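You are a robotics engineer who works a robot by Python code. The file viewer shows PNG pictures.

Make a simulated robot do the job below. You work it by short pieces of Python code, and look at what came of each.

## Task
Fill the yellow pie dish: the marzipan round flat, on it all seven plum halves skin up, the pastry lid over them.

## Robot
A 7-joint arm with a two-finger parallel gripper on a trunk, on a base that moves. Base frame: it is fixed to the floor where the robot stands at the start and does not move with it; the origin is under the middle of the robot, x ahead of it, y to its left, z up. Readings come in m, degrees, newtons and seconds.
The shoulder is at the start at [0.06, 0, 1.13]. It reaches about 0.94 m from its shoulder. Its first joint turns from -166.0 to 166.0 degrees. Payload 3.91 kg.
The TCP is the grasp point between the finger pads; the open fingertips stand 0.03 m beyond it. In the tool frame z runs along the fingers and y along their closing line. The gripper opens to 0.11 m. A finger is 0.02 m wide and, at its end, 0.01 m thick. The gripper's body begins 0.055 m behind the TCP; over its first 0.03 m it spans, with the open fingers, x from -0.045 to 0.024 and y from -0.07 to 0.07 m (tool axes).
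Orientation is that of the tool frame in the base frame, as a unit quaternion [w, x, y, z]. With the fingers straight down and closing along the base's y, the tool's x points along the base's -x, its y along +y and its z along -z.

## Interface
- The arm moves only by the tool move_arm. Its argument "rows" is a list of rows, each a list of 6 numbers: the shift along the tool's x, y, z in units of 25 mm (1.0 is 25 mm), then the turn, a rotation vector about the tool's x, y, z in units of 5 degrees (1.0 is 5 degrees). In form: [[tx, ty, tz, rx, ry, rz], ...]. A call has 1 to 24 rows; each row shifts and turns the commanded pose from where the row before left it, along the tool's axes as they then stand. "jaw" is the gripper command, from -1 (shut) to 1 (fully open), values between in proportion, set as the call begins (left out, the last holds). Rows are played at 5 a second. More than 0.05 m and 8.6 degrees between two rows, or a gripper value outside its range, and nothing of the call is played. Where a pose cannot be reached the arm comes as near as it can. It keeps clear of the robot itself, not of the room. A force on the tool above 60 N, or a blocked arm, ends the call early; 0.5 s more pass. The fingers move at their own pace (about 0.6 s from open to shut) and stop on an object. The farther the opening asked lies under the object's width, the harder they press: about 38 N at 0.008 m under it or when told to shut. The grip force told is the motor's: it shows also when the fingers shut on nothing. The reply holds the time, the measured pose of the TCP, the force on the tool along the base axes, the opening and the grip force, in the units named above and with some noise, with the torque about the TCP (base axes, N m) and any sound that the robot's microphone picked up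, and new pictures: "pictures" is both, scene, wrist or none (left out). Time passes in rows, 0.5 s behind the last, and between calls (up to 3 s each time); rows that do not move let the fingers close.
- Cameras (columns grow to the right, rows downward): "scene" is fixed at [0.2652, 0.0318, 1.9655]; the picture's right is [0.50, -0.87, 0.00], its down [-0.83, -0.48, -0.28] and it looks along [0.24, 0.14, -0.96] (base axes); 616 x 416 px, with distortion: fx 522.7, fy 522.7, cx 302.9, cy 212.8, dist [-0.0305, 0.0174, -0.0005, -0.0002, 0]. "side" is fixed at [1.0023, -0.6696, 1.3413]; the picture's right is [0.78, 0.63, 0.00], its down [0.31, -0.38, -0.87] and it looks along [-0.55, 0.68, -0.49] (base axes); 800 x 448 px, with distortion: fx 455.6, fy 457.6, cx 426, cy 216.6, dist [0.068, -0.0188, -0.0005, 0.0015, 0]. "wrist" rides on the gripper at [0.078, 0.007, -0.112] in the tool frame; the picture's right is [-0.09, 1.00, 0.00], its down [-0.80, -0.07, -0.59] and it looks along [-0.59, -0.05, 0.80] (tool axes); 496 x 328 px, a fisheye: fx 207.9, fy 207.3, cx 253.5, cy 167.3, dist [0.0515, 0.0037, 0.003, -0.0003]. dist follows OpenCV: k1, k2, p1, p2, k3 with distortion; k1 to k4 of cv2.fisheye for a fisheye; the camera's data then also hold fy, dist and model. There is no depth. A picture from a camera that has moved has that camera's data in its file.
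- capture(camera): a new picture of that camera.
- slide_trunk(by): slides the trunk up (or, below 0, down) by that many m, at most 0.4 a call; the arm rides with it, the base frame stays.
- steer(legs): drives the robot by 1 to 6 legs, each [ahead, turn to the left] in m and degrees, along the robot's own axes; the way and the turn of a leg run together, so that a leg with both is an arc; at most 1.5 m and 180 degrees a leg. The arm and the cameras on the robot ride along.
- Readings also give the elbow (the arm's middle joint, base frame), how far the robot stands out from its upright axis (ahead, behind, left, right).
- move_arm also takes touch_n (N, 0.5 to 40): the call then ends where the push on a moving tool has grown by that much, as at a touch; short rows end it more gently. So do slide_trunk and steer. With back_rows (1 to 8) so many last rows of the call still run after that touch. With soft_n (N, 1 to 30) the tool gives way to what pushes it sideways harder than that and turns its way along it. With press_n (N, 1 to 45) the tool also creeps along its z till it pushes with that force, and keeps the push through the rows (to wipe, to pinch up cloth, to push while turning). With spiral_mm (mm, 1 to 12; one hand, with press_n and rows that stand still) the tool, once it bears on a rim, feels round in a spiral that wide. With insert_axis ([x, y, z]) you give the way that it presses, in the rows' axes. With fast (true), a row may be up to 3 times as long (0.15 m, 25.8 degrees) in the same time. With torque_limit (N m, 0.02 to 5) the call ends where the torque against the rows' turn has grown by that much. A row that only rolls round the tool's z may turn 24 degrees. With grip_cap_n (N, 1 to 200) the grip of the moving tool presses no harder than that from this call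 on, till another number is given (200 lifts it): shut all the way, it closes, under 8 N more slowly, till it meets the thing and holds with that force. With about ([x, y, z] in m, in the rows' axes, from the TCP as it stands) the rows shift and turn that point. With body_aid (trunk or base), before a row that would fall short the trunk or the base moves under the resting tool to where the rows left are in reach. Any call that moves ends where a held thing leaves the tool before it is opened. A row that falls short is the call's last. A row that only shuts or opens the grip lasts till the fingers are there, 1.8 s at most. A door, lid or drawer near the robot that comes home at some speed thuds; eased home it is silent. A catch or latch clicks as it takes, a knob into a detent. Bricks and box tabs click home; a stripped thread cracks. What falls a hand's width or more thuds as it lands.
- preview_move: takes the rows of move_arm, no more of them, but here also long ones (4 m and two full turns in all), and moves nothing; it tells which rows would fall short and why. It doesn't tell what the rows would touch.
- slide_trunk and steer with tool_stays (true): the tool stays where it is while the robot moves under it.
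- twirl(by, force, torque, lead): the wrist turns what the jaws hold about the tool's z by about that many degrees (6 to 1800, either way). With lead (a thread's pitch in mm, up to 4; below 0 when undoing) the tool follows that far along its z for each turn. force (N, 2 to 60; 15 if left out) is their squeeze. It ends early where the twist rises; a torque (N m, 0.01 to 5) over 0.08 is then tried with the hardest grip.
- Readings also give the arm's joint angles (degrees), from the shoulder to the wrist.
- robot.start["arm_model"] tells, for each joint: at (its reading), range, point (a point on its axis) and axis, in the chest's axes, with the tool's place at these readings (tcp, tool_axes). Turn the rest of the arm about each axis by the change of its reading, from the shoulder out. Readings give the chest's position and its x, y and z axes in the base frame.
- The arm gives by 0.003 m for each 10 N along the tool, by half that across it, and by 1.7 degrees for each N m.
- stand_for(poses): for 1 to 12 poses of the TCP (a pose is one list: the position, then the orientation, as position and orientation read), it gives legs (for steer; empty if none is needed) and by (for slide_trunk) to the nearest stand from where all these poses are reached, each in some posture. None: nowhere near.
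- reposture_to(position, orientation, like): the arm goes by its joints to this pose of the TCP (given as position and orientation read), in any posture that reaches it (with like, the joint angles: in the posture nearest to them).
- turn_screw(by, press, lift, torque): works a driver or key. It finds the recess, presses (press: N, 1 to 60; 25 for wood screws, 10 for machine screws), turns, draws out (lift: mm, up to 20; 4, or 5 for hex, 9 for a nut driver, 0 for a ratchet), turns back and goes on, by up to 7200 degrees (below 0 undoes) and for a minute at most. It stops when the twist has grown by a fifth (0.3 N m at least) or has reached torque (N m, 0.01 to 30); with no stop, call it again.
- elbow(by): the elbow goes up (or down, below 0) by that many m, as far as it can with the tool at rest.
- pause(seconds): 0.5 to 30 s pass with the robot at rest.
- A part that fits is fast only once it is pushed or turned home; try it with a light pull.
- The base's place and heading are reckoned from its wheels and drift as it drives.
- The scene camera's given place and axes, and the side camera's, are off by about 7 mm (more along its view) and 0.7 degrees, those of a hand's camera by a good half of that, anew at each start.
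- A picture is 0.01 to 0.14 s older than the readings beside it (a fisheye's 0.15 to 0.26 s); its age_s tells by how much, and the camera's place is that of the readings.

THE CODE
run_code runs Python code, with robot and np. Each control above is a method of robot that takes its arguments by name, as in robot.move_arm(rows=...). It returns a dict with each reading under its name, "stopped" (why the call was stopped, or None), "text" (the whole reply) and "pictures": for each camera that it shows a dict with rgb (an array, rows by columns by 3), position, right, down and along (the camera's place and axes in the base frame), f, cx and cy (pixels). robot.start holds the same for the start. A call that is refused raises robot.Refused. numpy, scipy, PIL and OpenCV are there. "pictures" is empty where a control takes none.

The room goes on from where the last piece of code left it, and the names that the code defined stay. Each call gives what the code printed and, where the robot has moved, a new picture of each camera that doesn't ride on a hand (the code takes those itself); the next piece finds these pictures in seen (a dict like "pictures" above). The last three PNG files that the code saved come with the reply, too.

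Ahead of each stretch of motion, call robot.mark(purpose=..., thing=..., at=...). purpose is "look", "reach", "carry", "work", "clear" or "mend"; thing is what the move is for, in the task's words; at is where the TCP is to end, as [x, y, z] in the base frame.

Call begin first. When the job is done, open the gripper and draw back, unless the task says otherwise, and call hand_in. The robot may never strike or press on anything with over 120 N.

Request:
begin()

```text
The code runs in /workdir/runs/start0.
time_s: 0.0
position: [0.2953, -0.2881, 1.1388]
orientation: [0.0, 0.0, 1.0, 0.0]
contact_force: [0.7, 0.0, 0.9]
wrist_torque: [-0.02, 0.0, 0.02]
grip_width: 0.11
gripper_force: 0.1
joint angles: [-5.6, 6.1, -59.4, 120.6, 6.3, 56.4, -57.2]
elbow: [0.1211, -0.0256, 1.506]
trunk travel left (down, up): [-0.575, 0.035]
robot x, y, heading: [0.0015, -0.0021, 0.0]
stands out: [0.351, 0.25, 0.258, 0.357]
chest position: [0.0005, 0.0002, 1.1297]
chest axes: [[1.0, 0.0, 0.0], [0.0, 1.0, 0.0], [0.0, 0.0, 1.0]]
at 0 s; pictures: scene, side
```

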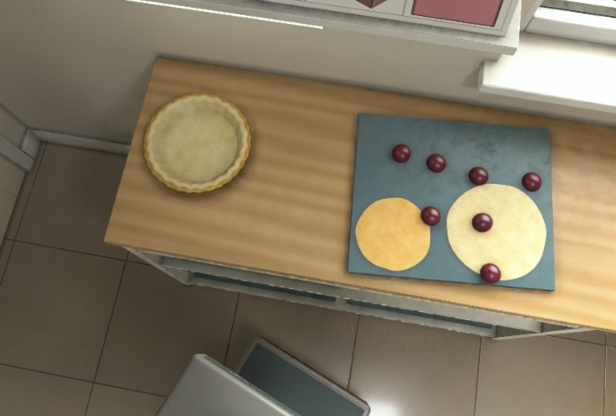

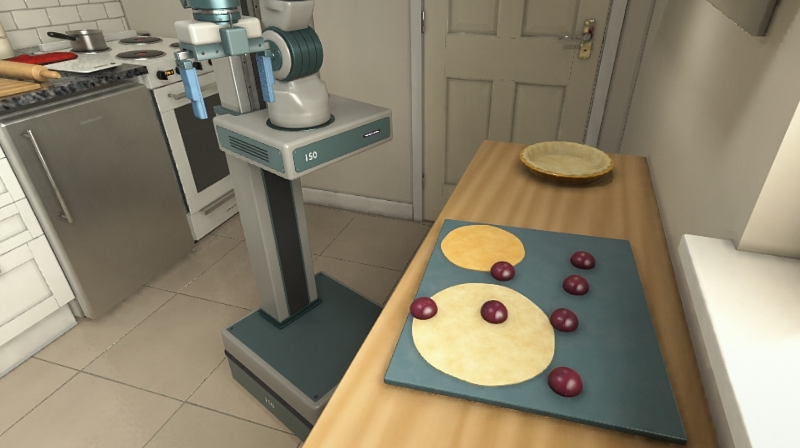

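```python
import cv2, json
from PIL import Image
s=robot.start
print(s.keys())
for k,v in s.items():
    if k not in('pictures',): print(k, v)
for c,p in s['pictures'].items():
    print(c,{k:v for k,v in p.items() if k!='rgb'})
def save(img,name,box=None,sc=3):
    im=Image.fromarray(np.asarray(img).astype(np.uint8))
    if box: im=im.crop(box)
    im=im.resize((int(im.width*sc),int(im.height*sc)),Image.BICUBIC)
    im.save(name)
save(s['pictures']['scene']['rgb'],'a.png',(330,90,580,310),5)
save(s['pictures']['side']['rgb'],'b.png',(370,120,710,448),4)
w=robot.capture(camera='wrist')
print(w.keys())
print({k:v for k,v in w['pictures']['wrist'].items() if k!='rgb'})
save(w['pictures']['wrist']['rgb'],'c.png',None,2.5)
```

```text
dict_keys(['stopped', 'text', 'time_s', 'position', 'orientation', 'contact_force', 'wrist_torque', 'grip_width', 'gripper_force', 'joint angles', 'elbow', 'trunk travel left (down, up)', 'robot x, y, heading', 'stands out', 'chest position', 'chest axes', 'pictures', 'arm_model'])
stopped None
text time_s: 0.0
position: [0.2953, -0.2881, 1.1388]
orientation: [0.0, 0.0, 1.0, 0.0]
contact_force: [0.7, 0.0, 0.9]
wrist_torque: [-0.02, 0.0, 0.02]
grip_width: 0.11
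gripper_force: 0.1
joint angles: [-5.6, 6.1, -59.4, 120.6, 6.3, 56.4, -57.2]
elbow: [0.1211, -0.0256, 1.506]
trunk travel left (down, up): [-0.575, 0.035]
robot x, y, heading: [0.0015, -0.0021, 0.0]
stands out: [0.351, 0.25, 0.258, 0.357]
chest position: [0.0005, 0.0002, 1.1297]
chest axes: [[1.0, 0.0, 0.0], [0.0, 1.0, 0.0], [0.0, 0.0, 1.0]]
time_s 0.0
position [0.2953, -0.2881, 1.1388]
orientation [0.0, 0.0, 1.0, 0.0]
contact_force [0.7, 0.0, 0.9]
wrist_torque [-0.02, 0.0, 0.02]
grip_width 0.11
gripper_force 0.1
joint angles [-5.6, 6.1, -59.4, 120.6, 6.3, 56.4, -57.2]
elbow [0.1211, -0.0256, 1.506]
trunk travel left (down, up) [-0.575, 0.035]
robot x, y, heading [0.0015, -0.0021, 0.0]
stands out [0.351, 0.25, 0.258, 0.357]
chest position [0.0005, 0.0002, 1.1297]
chest axes [[1.0, 0.0, 0.0], [0.0, 1.0, 0.0], [0.0, 0.0, 1.0]]
arm_model {'at': [-5.55, 6.1, -59.4, 120.6, 6.31, 56.45, -57.19], 'range': [[-164.0, 164.0], [-84.0, 118.0], [-147.0, 147.0], [2.0, 147.0], [-164.0, 164.0], [-115.0, 115.0], [-172.0, 172.0]], 'point': [[0.06, 0.0, -0.1599], [0.06, 0.0, 0.0001], [0.072, 0.0012, 0.1134], [0.1224, -0.0266, 0.3759], [0.1877, -0.1203, 0.3453], [0.2951, -0.287, 0.2138], [0.2951, -0.287, 0.1438]], 'axis': [[0.0, 0.0, -1.0], [-0.0967, 0.9953, 0.0], [0.1057, 0.0103, 0.9943], [0.8027, 0.5894, -0.0914], [0.4515, -0.7006, -0.5526], [0.8406, 0.5417, 0.0001], [0.0001, -0.0001, -1.0]], 'slides': [False, False, False, False, False, False, False], 'tcp': [0.2951, -0.287, 0.0088], 'tool_axes': [[-1.0, 0.0002, -0.0001], [0.0002, 1.0, -0.0001], [0.0001, -0.0001, -1.0]]}
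scene {'position': array([0.2652, 0.0318, 1.9655]), 'right': array([ 0.4983, -0.867 ,  0.    ]), 'down': array([-0.833 , -0.4788, -0.2772]), 'along': array([ 0.2404,  0.1381, -0.9608]), 'f': 522.7, 'cx': 302.9, 'cy': 212.8, 'fy': 522.7, 'dist': array([-0.0305,  0.0174, -0.0005, -0.0002,  0.    ]), 'model': 'radial', 'age_s': 0.1}
wrist {'position': array([ 0.2178, -0.2807,  1.2498]), 'right': array([ 0.0887,  0.9961, -0.0026]), 'down': array([ 0.8013, -0.0699,  0.5941]), 'along': array([ 0.5916, -0.0547, -0.8044]), 'f': 207.9, 'cx': 253.5, 'cy': 167.3, 'fy': 207.3, 'dist': array([ 0.0515,  0.0037,  0.003 , -0.0003]), 'model': 'fisheye', 'age_s': 0.242}
side {'position': array([ 1.0023, -0.6696,  1.3413]), 'right': array([0.7782, 0.628 , 0.    ]), 'down': array([ 0.3106, -0.3848, -0.8692]), 'along': array([-0.5458,  0.6764, -0.4945]), 'f': 455.6, 'cx': 426.0, 'cy': 216.6, 'fy': 457.6, 'dist': array([ 0.068 , -0.0188, -0.0005,  0.0015,  0.    ]), 'model': 'radial', 'age_s': 0.102}
dict_keys(['stopped', 'text', 'taken', 'pictures'])
{'position': array([ 0.2178, -0.2807,  1.2498]), 'right': array([ 0.0887,  0.9961, -0.0026]), 'down': array([ 0.8013, -0.0699,  0.5941]), 'along': array([ 0.5916, -0.0547, -0.8044]), 'f': 207.9, 'cx': 253.5, 'cy': 167.3, 'fy': 207.3, 'dist': array([ 0.0515,  0.0037,  0.003 , -0.0003]), 'model': 'fisheye', 'age_s': 0.242}
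at 0 s; pictures: a.png, b.png, c.png
```

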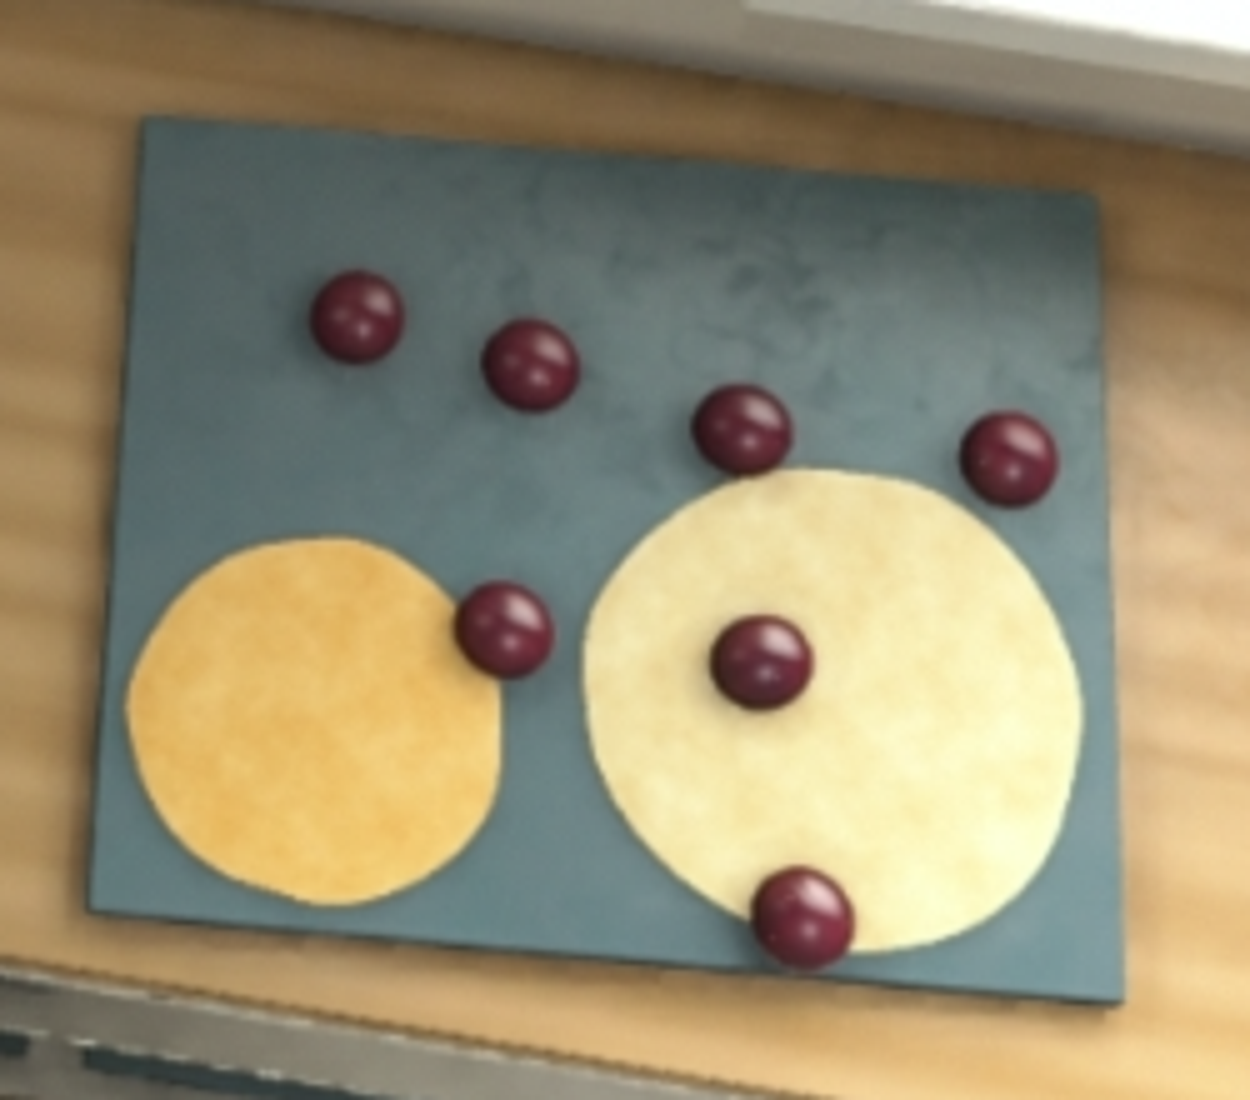

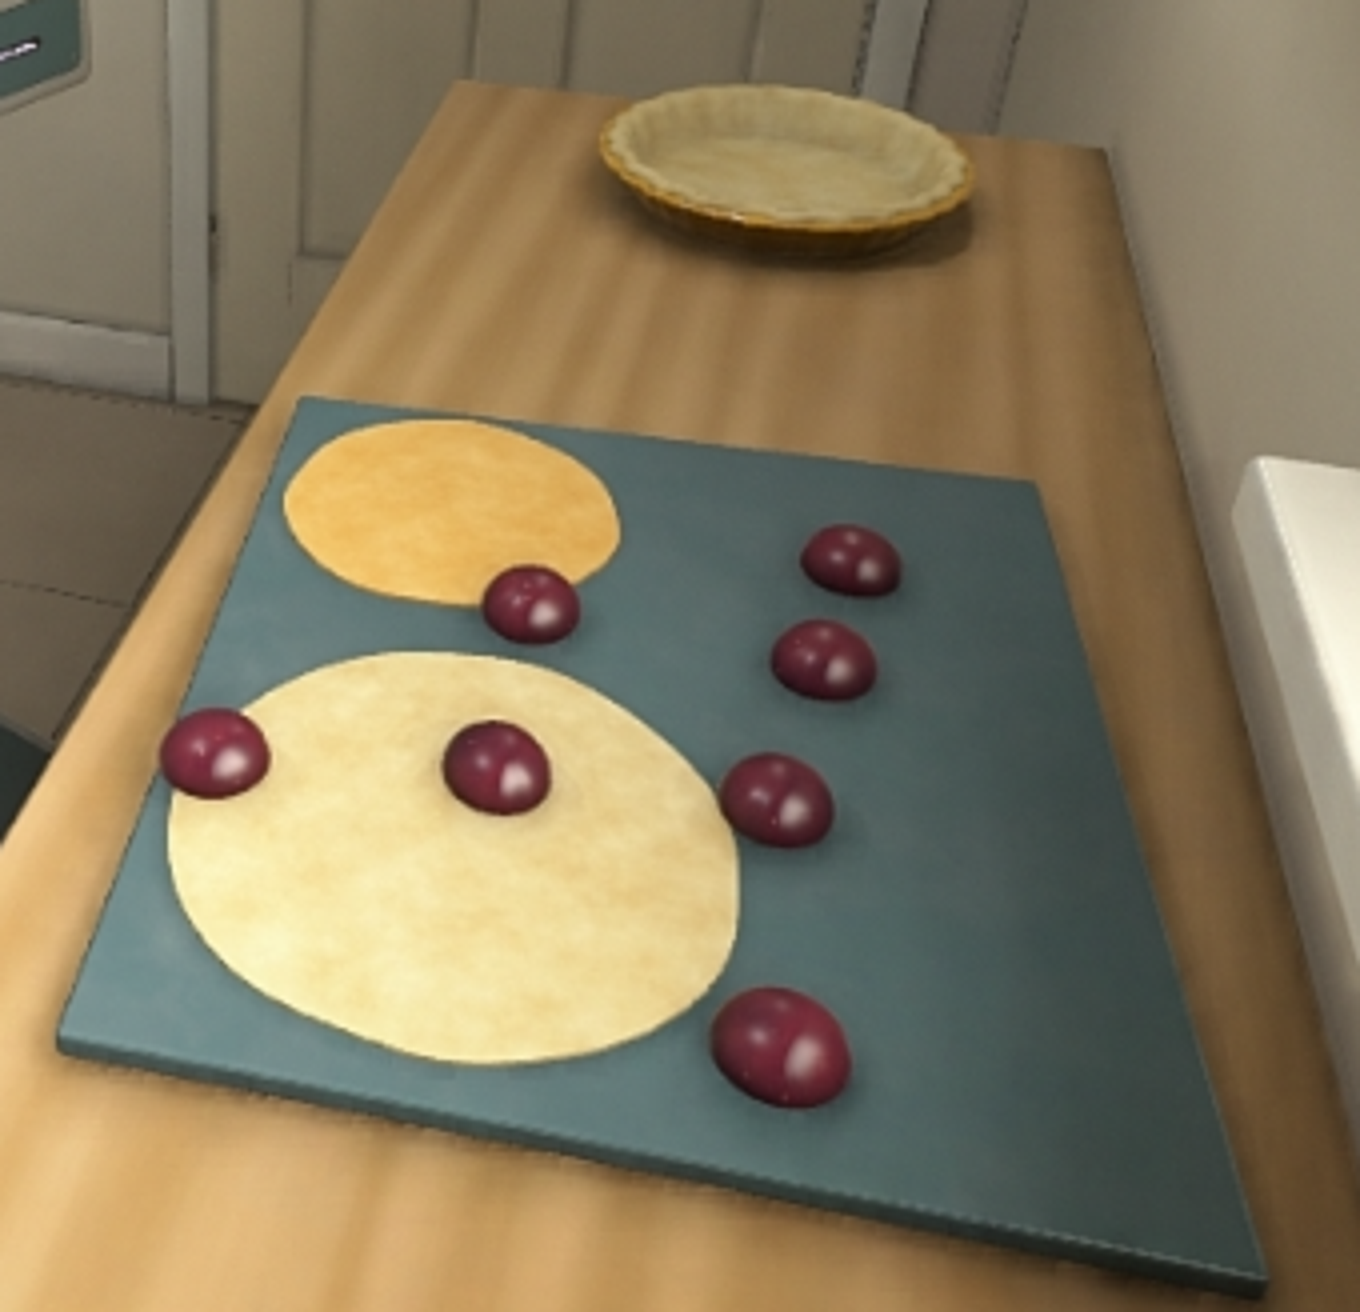

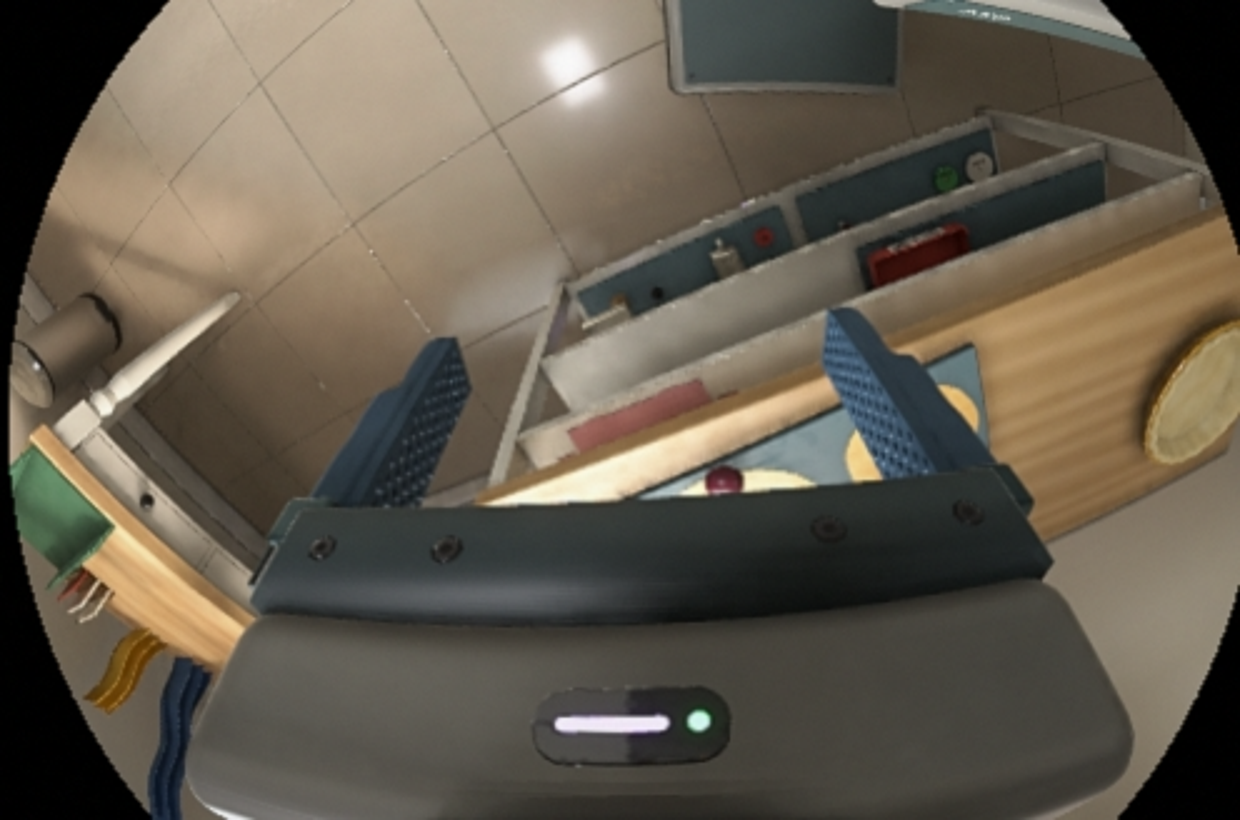

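```python
from scipy.spatial.transform import Rotation as Rot
from scipy.optimize import least_squares
def Kof(c): return np.array([[c['f'],0,c['cx']],[0,c['fy'],c['cy']],[0,0,1.]])
def Rc(c):
    M=np.array([c['right'],c['down'],c['along']],float)
    u,_,vt=np.linalg.svd(M); return u@vt
def ray(c,uv):
    p=np.array(uv,float).reshape(-1,1,2)
    if c['model']=='fisheye': n=cv2.fisheye.undistortPoints(p,Kof(c),np.array(c['dist'],float))
    else: n=cv2.undistortPoints(p,Kof(c),np.array(c['dist'],float))
    n=n.reshape(-1,2); d=np.c_[n,np.ones(len(n))]@Rc(c)
    d/=np.linalg.norm(d,axis=1)[:,None]
    return d if np.ndim(uv)>1 else d[0]
def proj(c,P):
    P2=np.array(P,float).reshape(-1,3); q=(P2-c['position'])@Rc(c).T
    if c['model']=='fisheye': uv,_=cv2.fisheye.projectPoints(q.reshape(-1,1,3),np.zeros(3),np.zeros(3),Kof(c),np.array(c['dist'],float))
    else: uv,_=cv2.projectPoints(q,np.zeros(3),np.zeros(3),Kof(c),np.array(c['dist'],float))
    uv=uv.reshape(-1,2); return uv if np.ndim(P)>1 else uv[0]
def onz(c,uv,z):
    d=ray(c,uv); p=np.array(c['position'])
    t=(z-p[2])/d[...,2]
    return p+d*(t[...,None] if d.ndim>1 else t)
def tri(obs):
    A=np.zeros((3,3));b=np.zeros(3)
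    for c,uv in obs:
        d=ray(c,uv);M=np.eye(3)-np.outer(d,d);A+=M;b+=M@c['position']
    P=np.linalg.solve(A,b)
    return P,[float(np.linalg.norm(np.cross(P-c['position'],ray(c,uv)))) for c,uv in obs]
SC=s['pictures']['scene'];SD=s['pictures']['side'];W0=w['pictures']['wrist']
A=lambda x,y:(330+x/5-.5+.1,90+y/5-.5+.1)
B=lambda x,y:(370+x/4-.5+.125,120+y/4-.5+.125)
pts={'b_nl':(A(90,908),B(299,397)),'b_fl':(A(143,117),B(1036,482)),'b_fr':(A(1098,195),B(1267,1277)),'b_nr':(A(1123,1000),B(57,1037)),
'p1':(A(357,317),B(851,560)),'p2':(A(531,364),B(824,660)),'p3':(A(742,429),B(777,800)),'p4':(A(1008,458),B(781,1047)),'p5':(A(504,630),B(531,604)),'p6':(A(762,662),B(497,767)),'p7':(A(802,917),B(215,753)),
't_nl':((105,241),B(457,81)),'t_fl':((157,57),B(1106,149))}
np.set_printoptions(precision=4,suppress=True)
for k,(a,b) in pts.items():
    P,e=tri([(SC,a),(SD,b)]);print(k,P,np.round(e,4))
save(SC['rgb'],'a.png',(95,45,275,255),6)
save(SD['rgb'],'b.png',(500,125,640,205),9)
```

```text
b_nl [0.4811 0.043  0.8339] [0.0009 0.0009]
b_fl [0.8263 0.2025 0.8379] [0.0008 0.0008]
b_fr [ 1.0174 -0.2071  0.843 ] [0.0023 0.0023]
b_nr [ 0.6745 -0.3644  0.8302] [0.0047 0.0047]
p1 [0.784  0.0682 0.8438] [0.0003 0.0003]
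p2 [ 0.8041 -0.0116  0.8434] [0.001 0.001]
p3 [ 0.8248 -0.1089  0.8439] [0.0023 0.0023]
p4 [ 0.8746 -0.2206  0.843 ] [0.0034 0.0034]
p5 [ 0.6842 -0.0562  0.8426] [0.0019 0.0019]
p6 [ 0.7293 -0.1621  0.8433] [0.0033 0.0033]
p7 [ 0.6338 -0.2253  0.8409] [0.0035 0.0035]
t_nl [0.2685 0.5441 0.8267] [0.0045 0.0045]
t_fl [0.7147 0.7084 0.8284] [0.0039 0.0039]
at 0 s; pictures: a.png, b.png
```

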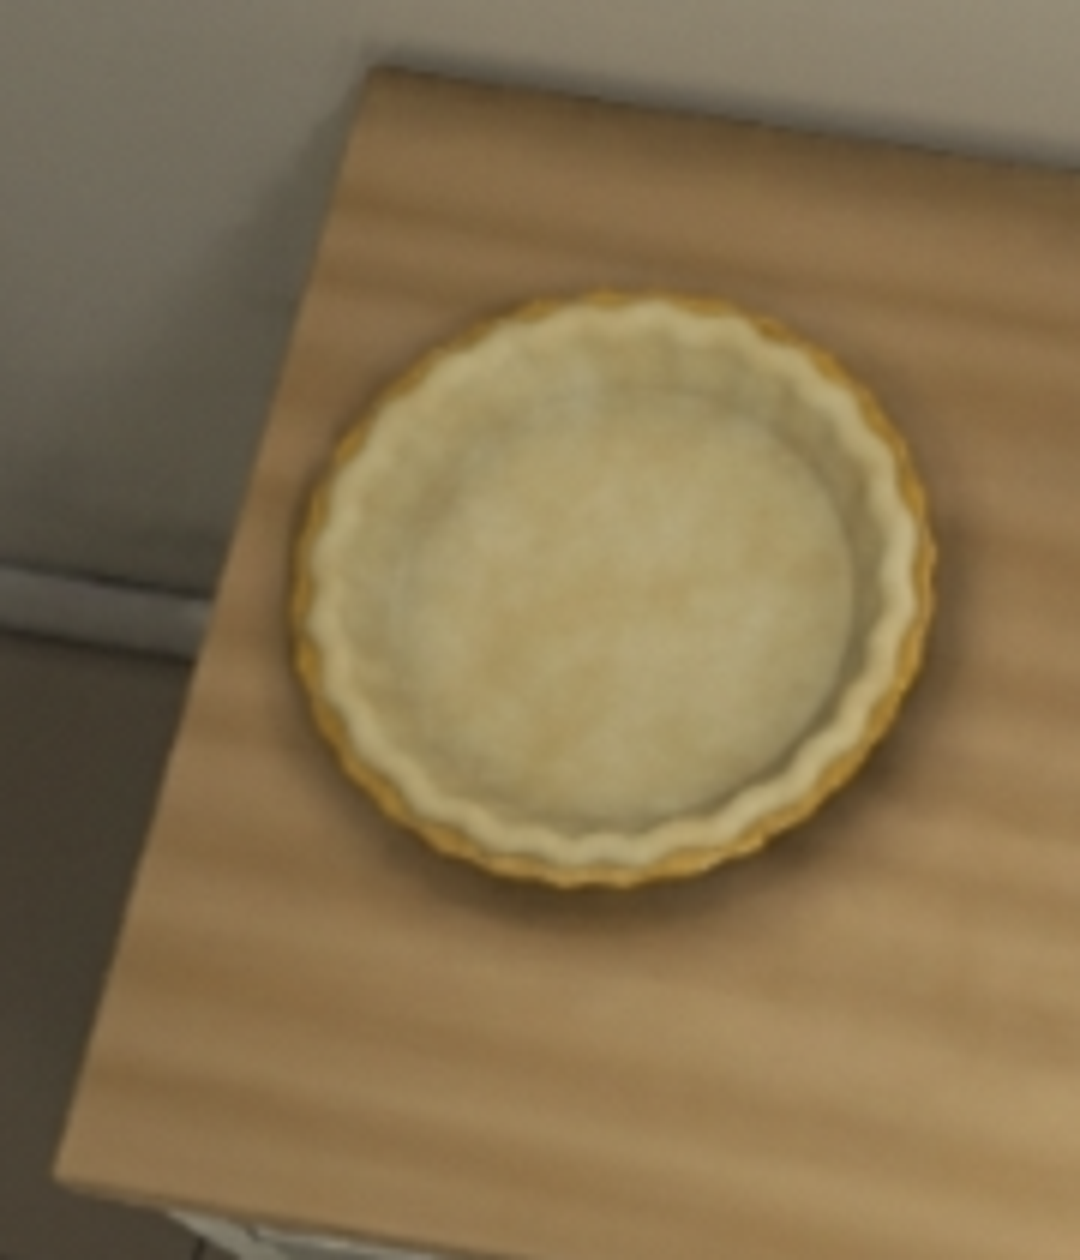

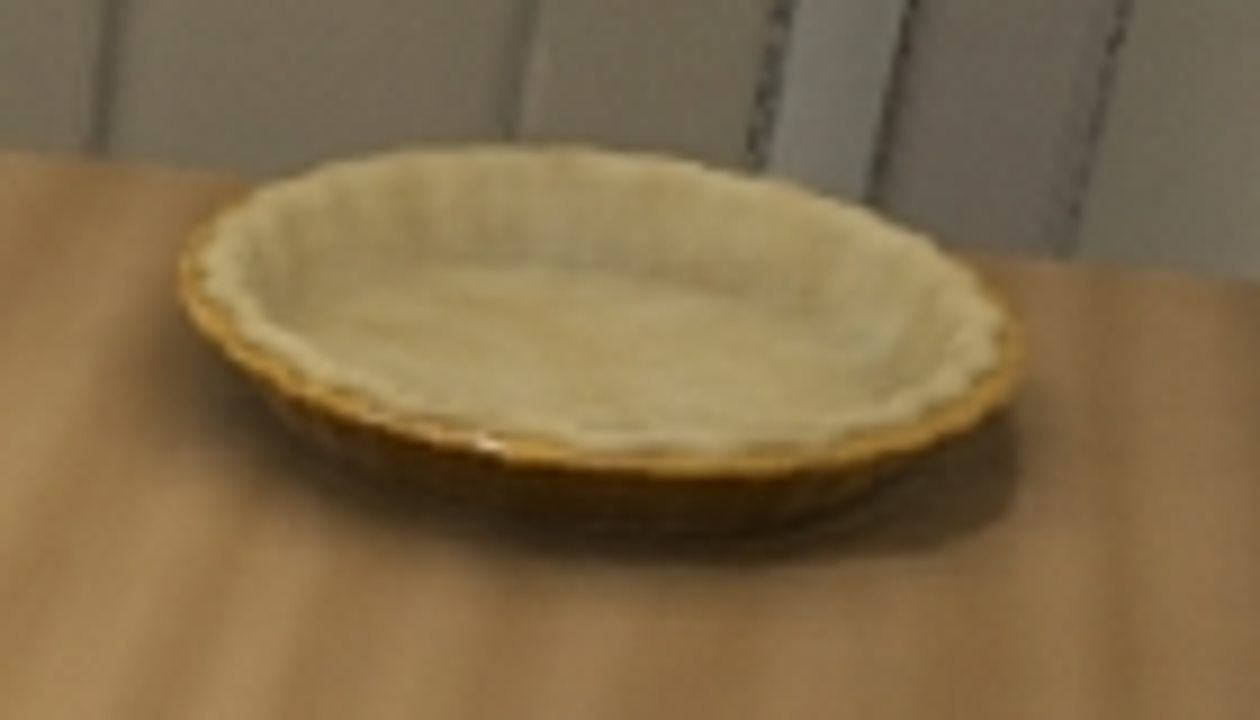

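```python
def avgcap(cam,n=6):
    ims=[robot.capture(camera=cam)['pictures'][cam] for i in range(n)]
    c=dict(ims[0]); c['rgb']=np.mean([i['rgb'].astype(float) for i in ims],0); return c
SC=avgcap('scene');SD=avgcap('side')
def up(c,k=4): return cv2.resize(c['rgb'].astype(np.float32),None,fx=k,fy=k,interpolation=cv2.INTER_CUBIC)
def contour(mask,seed,k=4):
    n,lab=cv2.connectedComponents(mask.astype(np.uint8))
    l=lab[int((seed[1]+.5)*k),int((seed[0]+.5)*k)]
    cs,_=cv2.findContours((lab==l).astype(np.uint8),cv2.RETR_EXTERNAL,cv2.CHAIN_APPROX_NONE)
    c=max(cs,key=len).reshape(-1,2).astype(float)
    return (c+.5)/k-.5
def circ(P):
    A_=np.c_[2*P[:,:2],np.ones(len(P))];x=np.linalg.lstsq(A_,(P[:,:2]**2).sum(1),rcond=None)[0]
    return x[:2],np.sqrt(x[2]+x[0]**2+x[1]**2)
for nm,c,sm,sl in (('scene',SC,(390,235),(505,245)),('side',SD,(480,245),(480,350))):
    U=up(c);m=(U[...,1]>140)&(U[...,0]>U[...,2]+30)
    for n2,sd in (('marz',sm),('lid',sl)):
        ct=contour(m,sd);P=onz(c,ct,0.835);cc,r=circ(P);d=np.linalg.norm(P[:,:2]-cc,axis=1)
        print(nm,n2,cc,r,np.percentile(d,[5,25,50,75,95]))
D=lambda x,y:(95+x/6-.5+.08,45+y/6-.5+.08)
E=lambda x,y:(500+x/9-.5+.05,125+y/9-.5+.05)
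rim1=[D(*p) for p in [(610,290),(770,320),(880,420),(935,560),(905,705),(830,800),(720,868),(580,887),(440,850),(345,770),(293,630),(320,480),(400,380),(500,318)]]
rim2=[E(*p) for p in [(180,270),(215,340),(300,403),(420,445),(560,470),(700,476),(850,460),(970,415),(1022,350),(990,290),(215,212)]]
fl1=[D(*p) for p in [(640,392),(760,420),(830,490),(853,590),(835,690),(780,770),(690,818),(405,580),(440,490),(520,420)]]
fl2=[E(*p) for p in [(400,268),(500,258),(600,265),(700,283),(800,312)]]
for z in (0.85,0.86,0.87,0.88):
    print(z,circ(onz(SC,np.array(rim1),z)),circ(onz(SD,np.array(rim2),z)))
for z in (0.83,0.835,0.84):
    cc,r=circ(onz(SC,np.array(fl1),z));print(z,cc,r,np.linalg.norm(onz(SD,np.array(fl2),z)[:,:2]-cc,axis=1))
# top-down rectification
def ortho(c,z,x0,x1,y0,y1,res=0.0006):
    xs=np.arange(x1,x0,-res);ys=np.arange(y1,y0,-res)
    X,Y=np.meshgrid(xs,ys,indexing='ij');P=np.c_[X.ravel(),Y.ravel(),np.full(X.size,z)]
    uv=proj(c,P).reshape(len(xs),len(ys),2).astype(np.float32)
    im=cv2.remap(c['rgb'].astype(np.float32),uv[...,0],uv[...,1],cv2.INTER_CUBIC)
    im=np.clip(im,0,255).astype(np.uint8).copy()
    for x in np.arange(np.ceil(x0/.05)*.05,x1,.05):
        r=int((x1-x)/res);cv2.line(im,(0,r),(12,r),(255,0,0));cv2.putText(im,'%.2f'%x,(14,r+4),0,.4,(255,0,0))
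        for y in np.arange(np.ceil(y0/.05)*.05,y1,.05):
            cv2.drawMarker(im,(int((y1-y)/res),r),(255,255,255),cv2.MARKER_CROSS,5)
    for y in np.arange(np.ceil(y0/.05)*.05,y1,.05):
        q=int((y1-y)/res);cv2.line(im,(q,0),(q,12),(255,0,0));cv2.putText(im,'%.2f'%y,(q-15,25),0,.4,(255,0,0))
    return im
Image.fromarray(ortho(SC,.835,.3,1.05,-.42,.72,.0009)).save('a.png')
Image.fromarray(ortho(SD,.835,.3,1.05,-.42,.72,.0009)).save('b.png')
```

```text
scene marz [ 0.6064 -0.003 ] 0.08290108420087859 [0.075  0.0823 0.0833 0.0843 0.0864]
scene lid [ 0.7323 -0.1997] 0.10882405893489148 [0.0889 0.1074 0.1101 0.1126 0.1147]
side marz [0.6026 0.0018] 0.08159376224000192 [0.0648 0.0812 0.0822 0.0847 0.0872]
side lid [ 0.7347 -0.1929] 0.10912832399321405 [0.0923 0.1083 0.1101 0.113  0.114 ]
0.85 (array([0.5707, 0.4908]), np.float64(0.12458814964031195)) (array([0.5552, 0.4974]), np.float64(0.12469789911182769))
0.86 (array([0.568 , 0.4867]), np.float64(0.12347126797612215)) (array([0.5643, 0.4736]), np.float64(0.12215977781909543))
0.87 (array([0.5652, 0.4826]), np.float64(0.12235438631193377)) (array([0.5734, 0.4499]), np.float64(0.11962165652636604))
0.88 (array([0.5625, 0.4785]), np.float64(0.12123750464774202)) (array([0.5825, 0.4261]), np.float64(0.11708353523363639))
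0.83 [0.571  0.4888] 0.09158655162835734 [0.1061 0.1056 0.1012 0.0968 0.0945]
0.835 [0.5696 0.4868] 0.09118326430282138 [0.0961 0.094  0.0894 0.086  0.0861]
0.84 [0.5683 0.4848] 0.09077997697729102 [0.0864 0.0825 0.0776 0.0754 0.0785]
at 0 s; pictures: a.png, b.png
```

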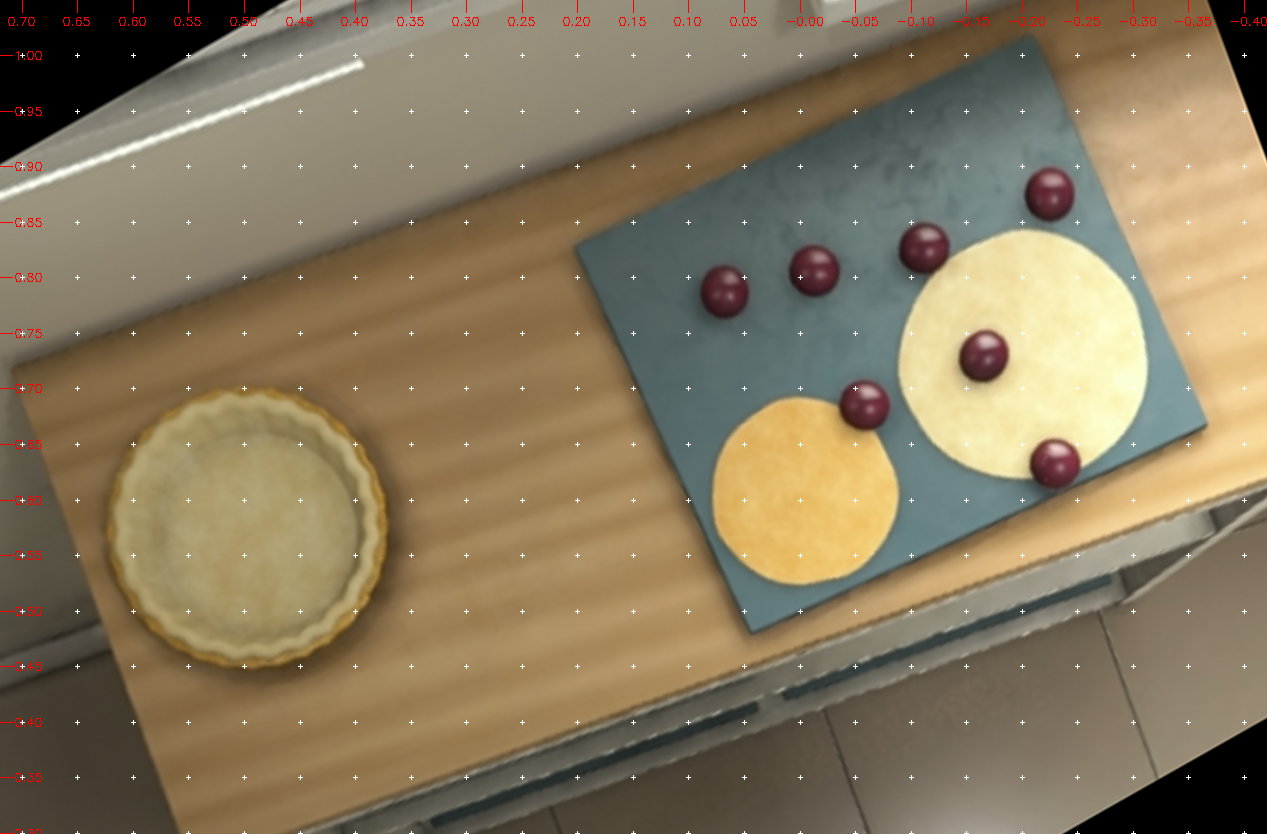

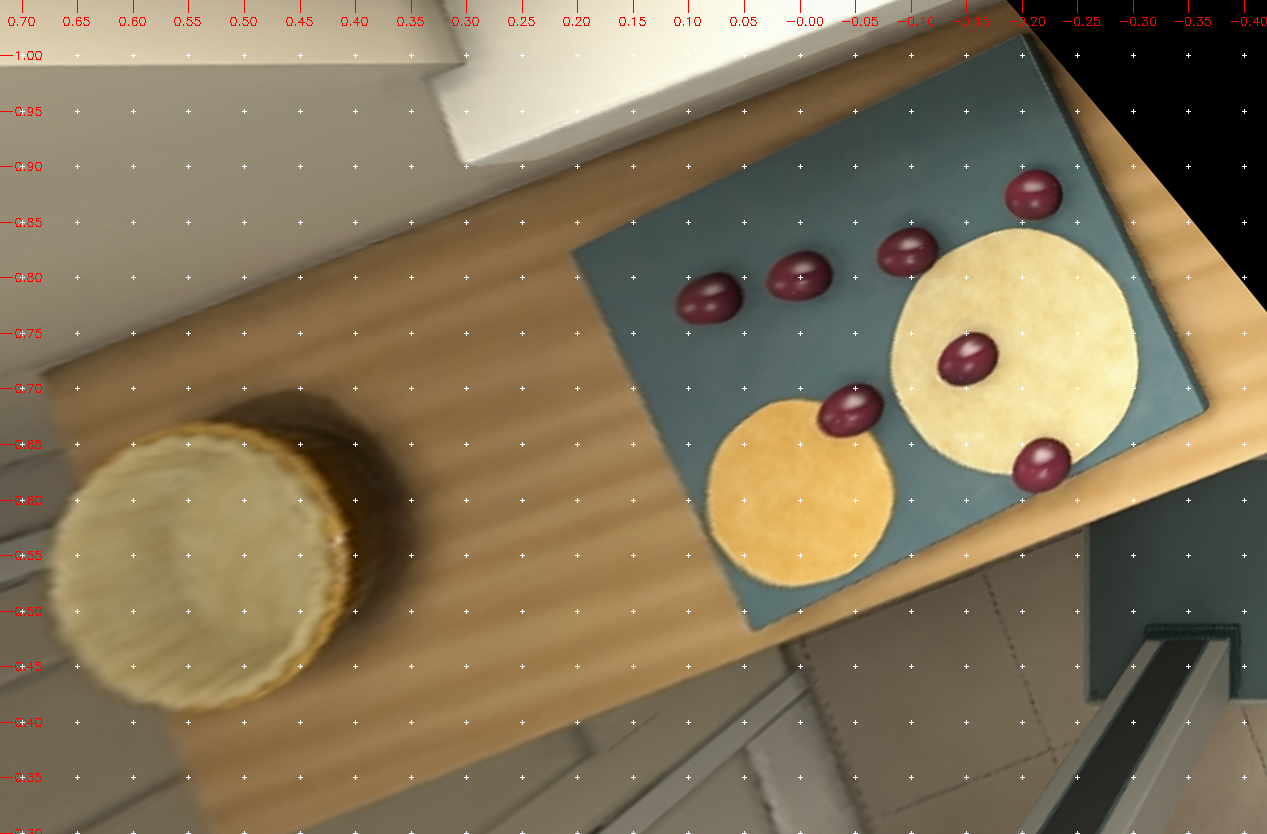

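```python
def Rdown(yaw,tilt=0,roll=0):
    # yaw 0: closing along base y, camera toward robot. tilt>0: fingers lean outward (about closing line)
    R0=np.array([[-1,0,0],[0,1,0],[0,0,-1.]])
    return Rot.from_euler('z',yaw,degrees=True).as_matrix()@R0@Rot.from_euler('y',-tilt,degrees=True).as_matrix()@Rot.from_euler('x',roll,degrees=True).as_matrix()
def quat(R):
    q=Rot.from_matrix(R).as_quat();return [q[3],q[0],q[1],q[2]]
def Rq(q): return Rot.from_quat([q[1],q[2],q[3],q[0]]).as_matrix()
print(Rdown(0,10)[:,2])
poses=[[.875,-.22,.865]+quat(Rdown(-15)),[.567,.55,.87]+quat(Rdown(20)),[.62,.5,.87]+quat(Rdown(20)),[.6,.4,1.12]+quat(Rdown(20)),[.784,.068,.865]+quat(Rdown(0)),[.73,-.2,1.1]+quat(Rdown(20))]
print(robot.stand_for(poses=[[float(x) for x in p] for p in poses]))
am=s['arm_model'];P=np.array(am['point'])
print(np.linalg.norm(P[3]-P[1]),np.linalg.norm(P[5]-P[3]))
save(SD['rgb'],'a.png',(150,0,480,448),3)
save(SC['rgb'],'b.png',(90,220,616,416),2.6)
save(SC['rgb'],'c.png',(90,0,616,150),2.6)
for nm,uv in dict(fl=(322,272),fr=(316,403),br=(225,331)).items():
    for z in (.15,.2,.25): print(nm,z,onz(SD,uv,z))
for z in (.15,.2,.25): print(z,onz(SC,np.array([(258,338),(369,405)]),z), onz(W0,np.array([(672/2.5,92/2.5),(898/2.5,90/2.5)]),z))
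print('sill',tri([(SC,(483,62)),(SD,(684,235))]))
```

```text
[ 0.1736  0.     -0.9848]
{'stopped': None, 'text': 'legs: None\nby: None', 'legs': None, 'by': None, 'pictures': {}}
0.38187296316969077 0.35200832376522007
fl 0.15 [-0.36    0.2985  0.15  ]
fl 0.2 [-0.3028  0.2578  0.2   ]
fl 0.25 [-0.2457  0.2172  0.25  ]
fr 0.15 [ 0.1462 -0.145   0.15  ]
fr 0.2 [ 0.1821 -0.1671  0.2   ]
fr 0.25 [ 0.218  -0.1891  0.25  ]
br 0.15 [-0.3557 -0.1518  0.15  ]
br 0.2 [-0.2987 -0.1735  0.2   ]
br 0.25 [-0.2417 -0.1952  0.25  ]
0.15 [[ 0.2608  0.2046  0.15  ]
 [ 0.2582 -0.2226  0.15  ]] [[ 0.2443 -0.2111  0.15  ]
 [ 0.2368  0.2595  0.15  ]]
0.2 [[ 0.2609  0.1999  0.2   ]
 [ 0.2584 -0.2156  0.2   ]] [[ 0.2431 -0.2143  0.2   ]
 [ 0.236   0.2349  0.2   ]]
0.25 [[ 0.261   0.1951  0.25  ]
 [ 0.2586 -0.2086  0.25  ]] [[ 0.2418 -0.2174  0.25  ]
 [ 0.2351  0.2104  0.25  ]]
sill (array([ 0.952 , -0.0014,  1.0074]), [0.02197846520176619, 0.02197846520176627])
at 0 s; pictures: scene, side, a.png, b.png, c.png
```

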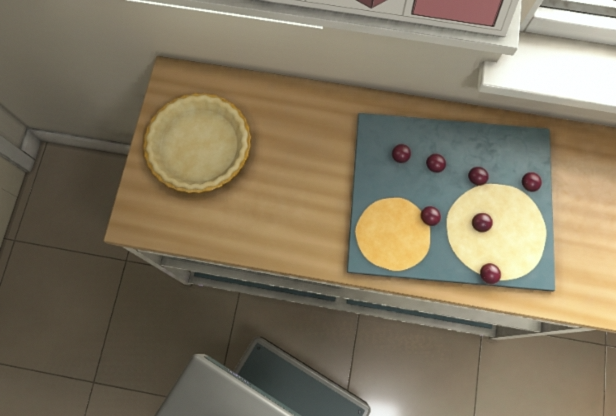

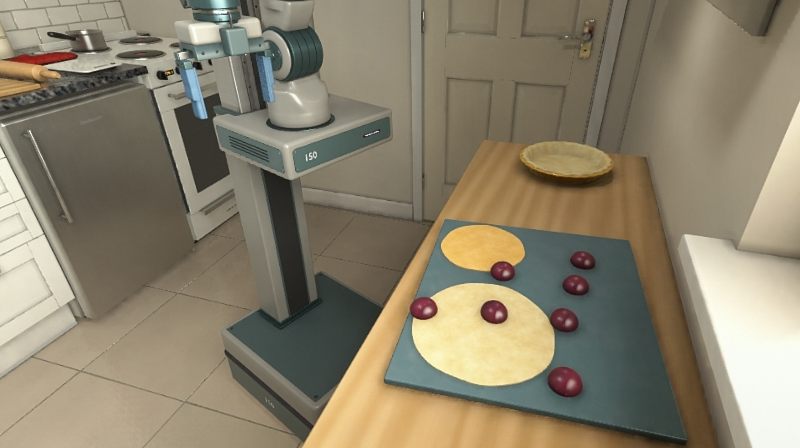

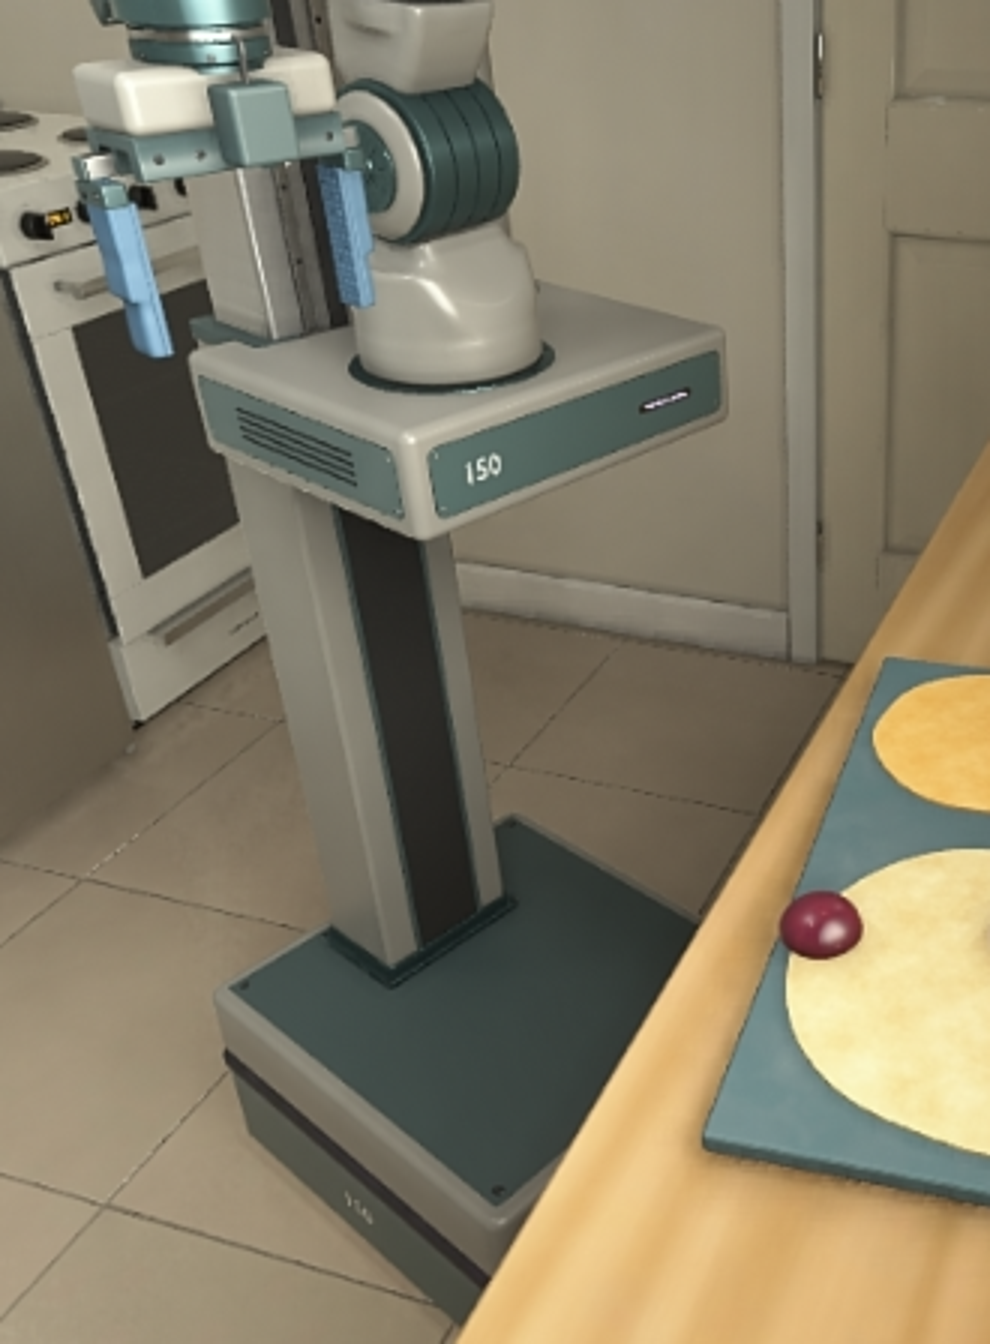

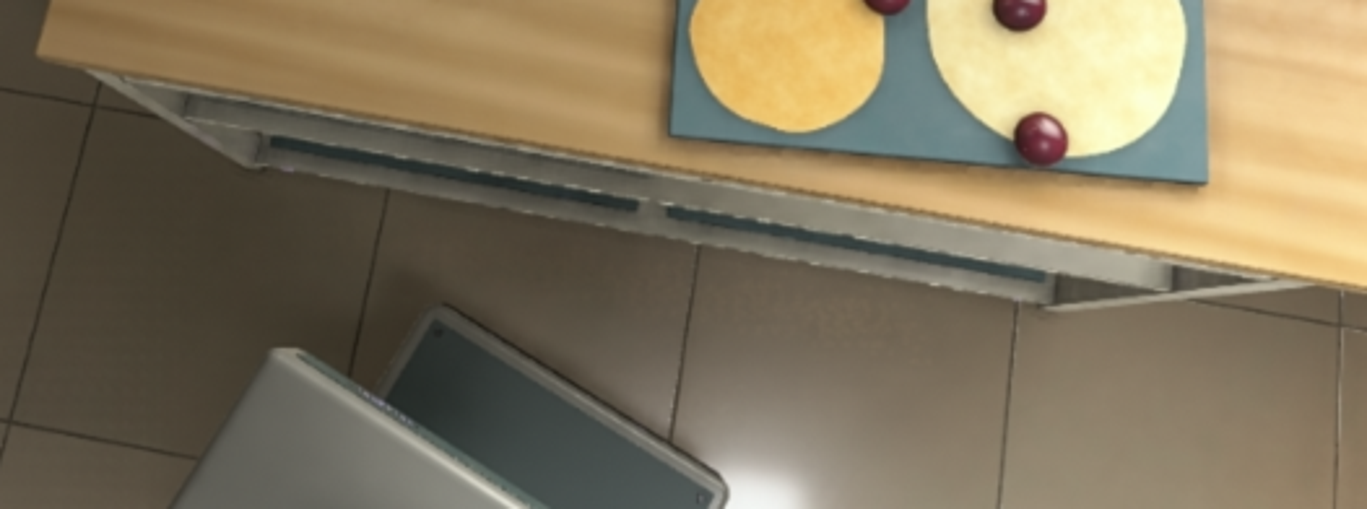

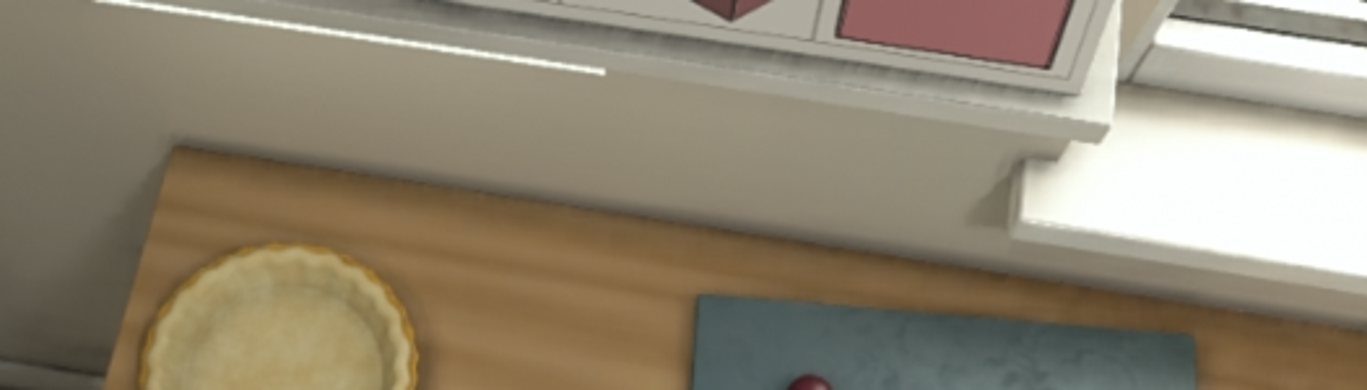

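```python
th=np.radians(20.3);eu=np.array([np.cos(th),np.sin(th),0]);ev=np.array([-np.sin(th),np.cos(th),0]);ez=np.array([0,0,1.])
def uvz(P): P=np.array(P);return np.stack([P@eu,P@ev,P[...,2]],-1)
print('table edge',uvz(onz(SC,np.array([(105,241),(350,283),(610,330)]),.825)))
for z in (0,.05,.1): print('shelf foot',z,uvz(onz(SC,np.array([(188,284),(493,339)]),z)))
print(uvz(tri([(SC,(493,339)),(W0,(562/2.5,282/2.5))])[0]),uvz(tri([(SC,(188,284)),(W0,(985/2.5,110/2.5))])[0]))
print('wall',uvz(onz(SC,np.array([(157,57),(400,92),(610,123)]),.825)))
for z in (1.2,1.25,1.3,1.35): print('ledge',z,uvz(onz(SC,np.array([(517,48),(502,55)]),z)),uvz(onz(SD,np.array([(768,33),(733,33)]),z)))
for z in (.95,1,1.05): print('sill',z,uvz(onz(SC,np.array([(481,85),(484,62)]),z)),uvz(onz(SD,np.array([(684,235)]),z)))
```

```text
table edge [[ 0.4452  0.4196  0.825 ]
 [ 0.4437 -0.1357  0.825 ]
 [ 0.4352 -0.7032  0.825 ]]
shelf foot 0 [[ 0.471   0.4131 -0.    ]
 [ 0.4589 -0.7378  0.    ]]
shelf foot 0.05 [[ 0.4656  0.401   0.05  ]
 [ 0.4538 -0.7206  0.05  ]]
shelf foot 0.1 [[ 0.4602  0.3889  0.1   ]
 [ 0.4488 -0.7034  0.1   ]]
[ 0.4492 -0.7029  0.0758] [0.4479 0.4023 0.0717]
wall [[ 0.9226  0.419   0.825 ]
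 [ 0.9261 -0.1899  0.825 ]
 [ 0.9298 -0.7005  0.825 ]]
ledge 1.2 [[ 0.8234 -0.3339  1.2   ]
 [ 0.8054 -0.3095  1.2   ]] [[1.014  0.1192 1.2   ]
 [0.9565 0.11   1.2   ]]
ledge 1.25 [[ 0.7866 -0.3161  1.25  ]
 [ 0.7698 -0.2933  1.25  ]] [[ 0.9056 -0.2683  1.25  ]
 [ 0.8684 -0.2742  1.25  ]]
ledge 1.3 [[ 0.7498 -0.2984  1.3   ]
 [ 0.7341 -0.2772  1.3   ]] [[ 0.7973 -0.6557  1.3   ]
 [ 0.7804 -0.6584  1.3   ]]
ledge 1.35 [[ 0.713  -0.2806  1.35  ]
 [ 0.6985 -0.261   1.35  ]] [[ 0.6889 -1.0432  1.35  ]
 [ 0.6924 -1.0426  1.35  ]]
sill 0.95 [[ 0.9002 -0.349   0.95  ]
 [ 0.9588 -0.3517  0.95  ]] [[ 0.8959 -0.2491  0.95  ]]
sill 1 [[ 0.8687 -0.3349  1.    ]
 [ 0.9244 -0.3374  1.    ]] [[ 0.8719 -0.342   1.    ]]
sill 1.05 [[ 0.8372 -0.3208  1.05  ]
 [ 0.89   -0.3232  1.05  ]] [[ 0.8478 -0.4348  1.05  ]]
at 0 s; pictures: none, as the robot has not moved
```

```python
save(np.clip(SD['rgb']*1.6,0,255),'a.png',(620,0,800,260),5)
save(SC['rgb'],'b.png',(400,0,616,130),6)
save(SC['rgb'],'c.png',(100,0,400,90),5)
```

```text
at 0 s; pictures: a.png, b.png, c.png
```

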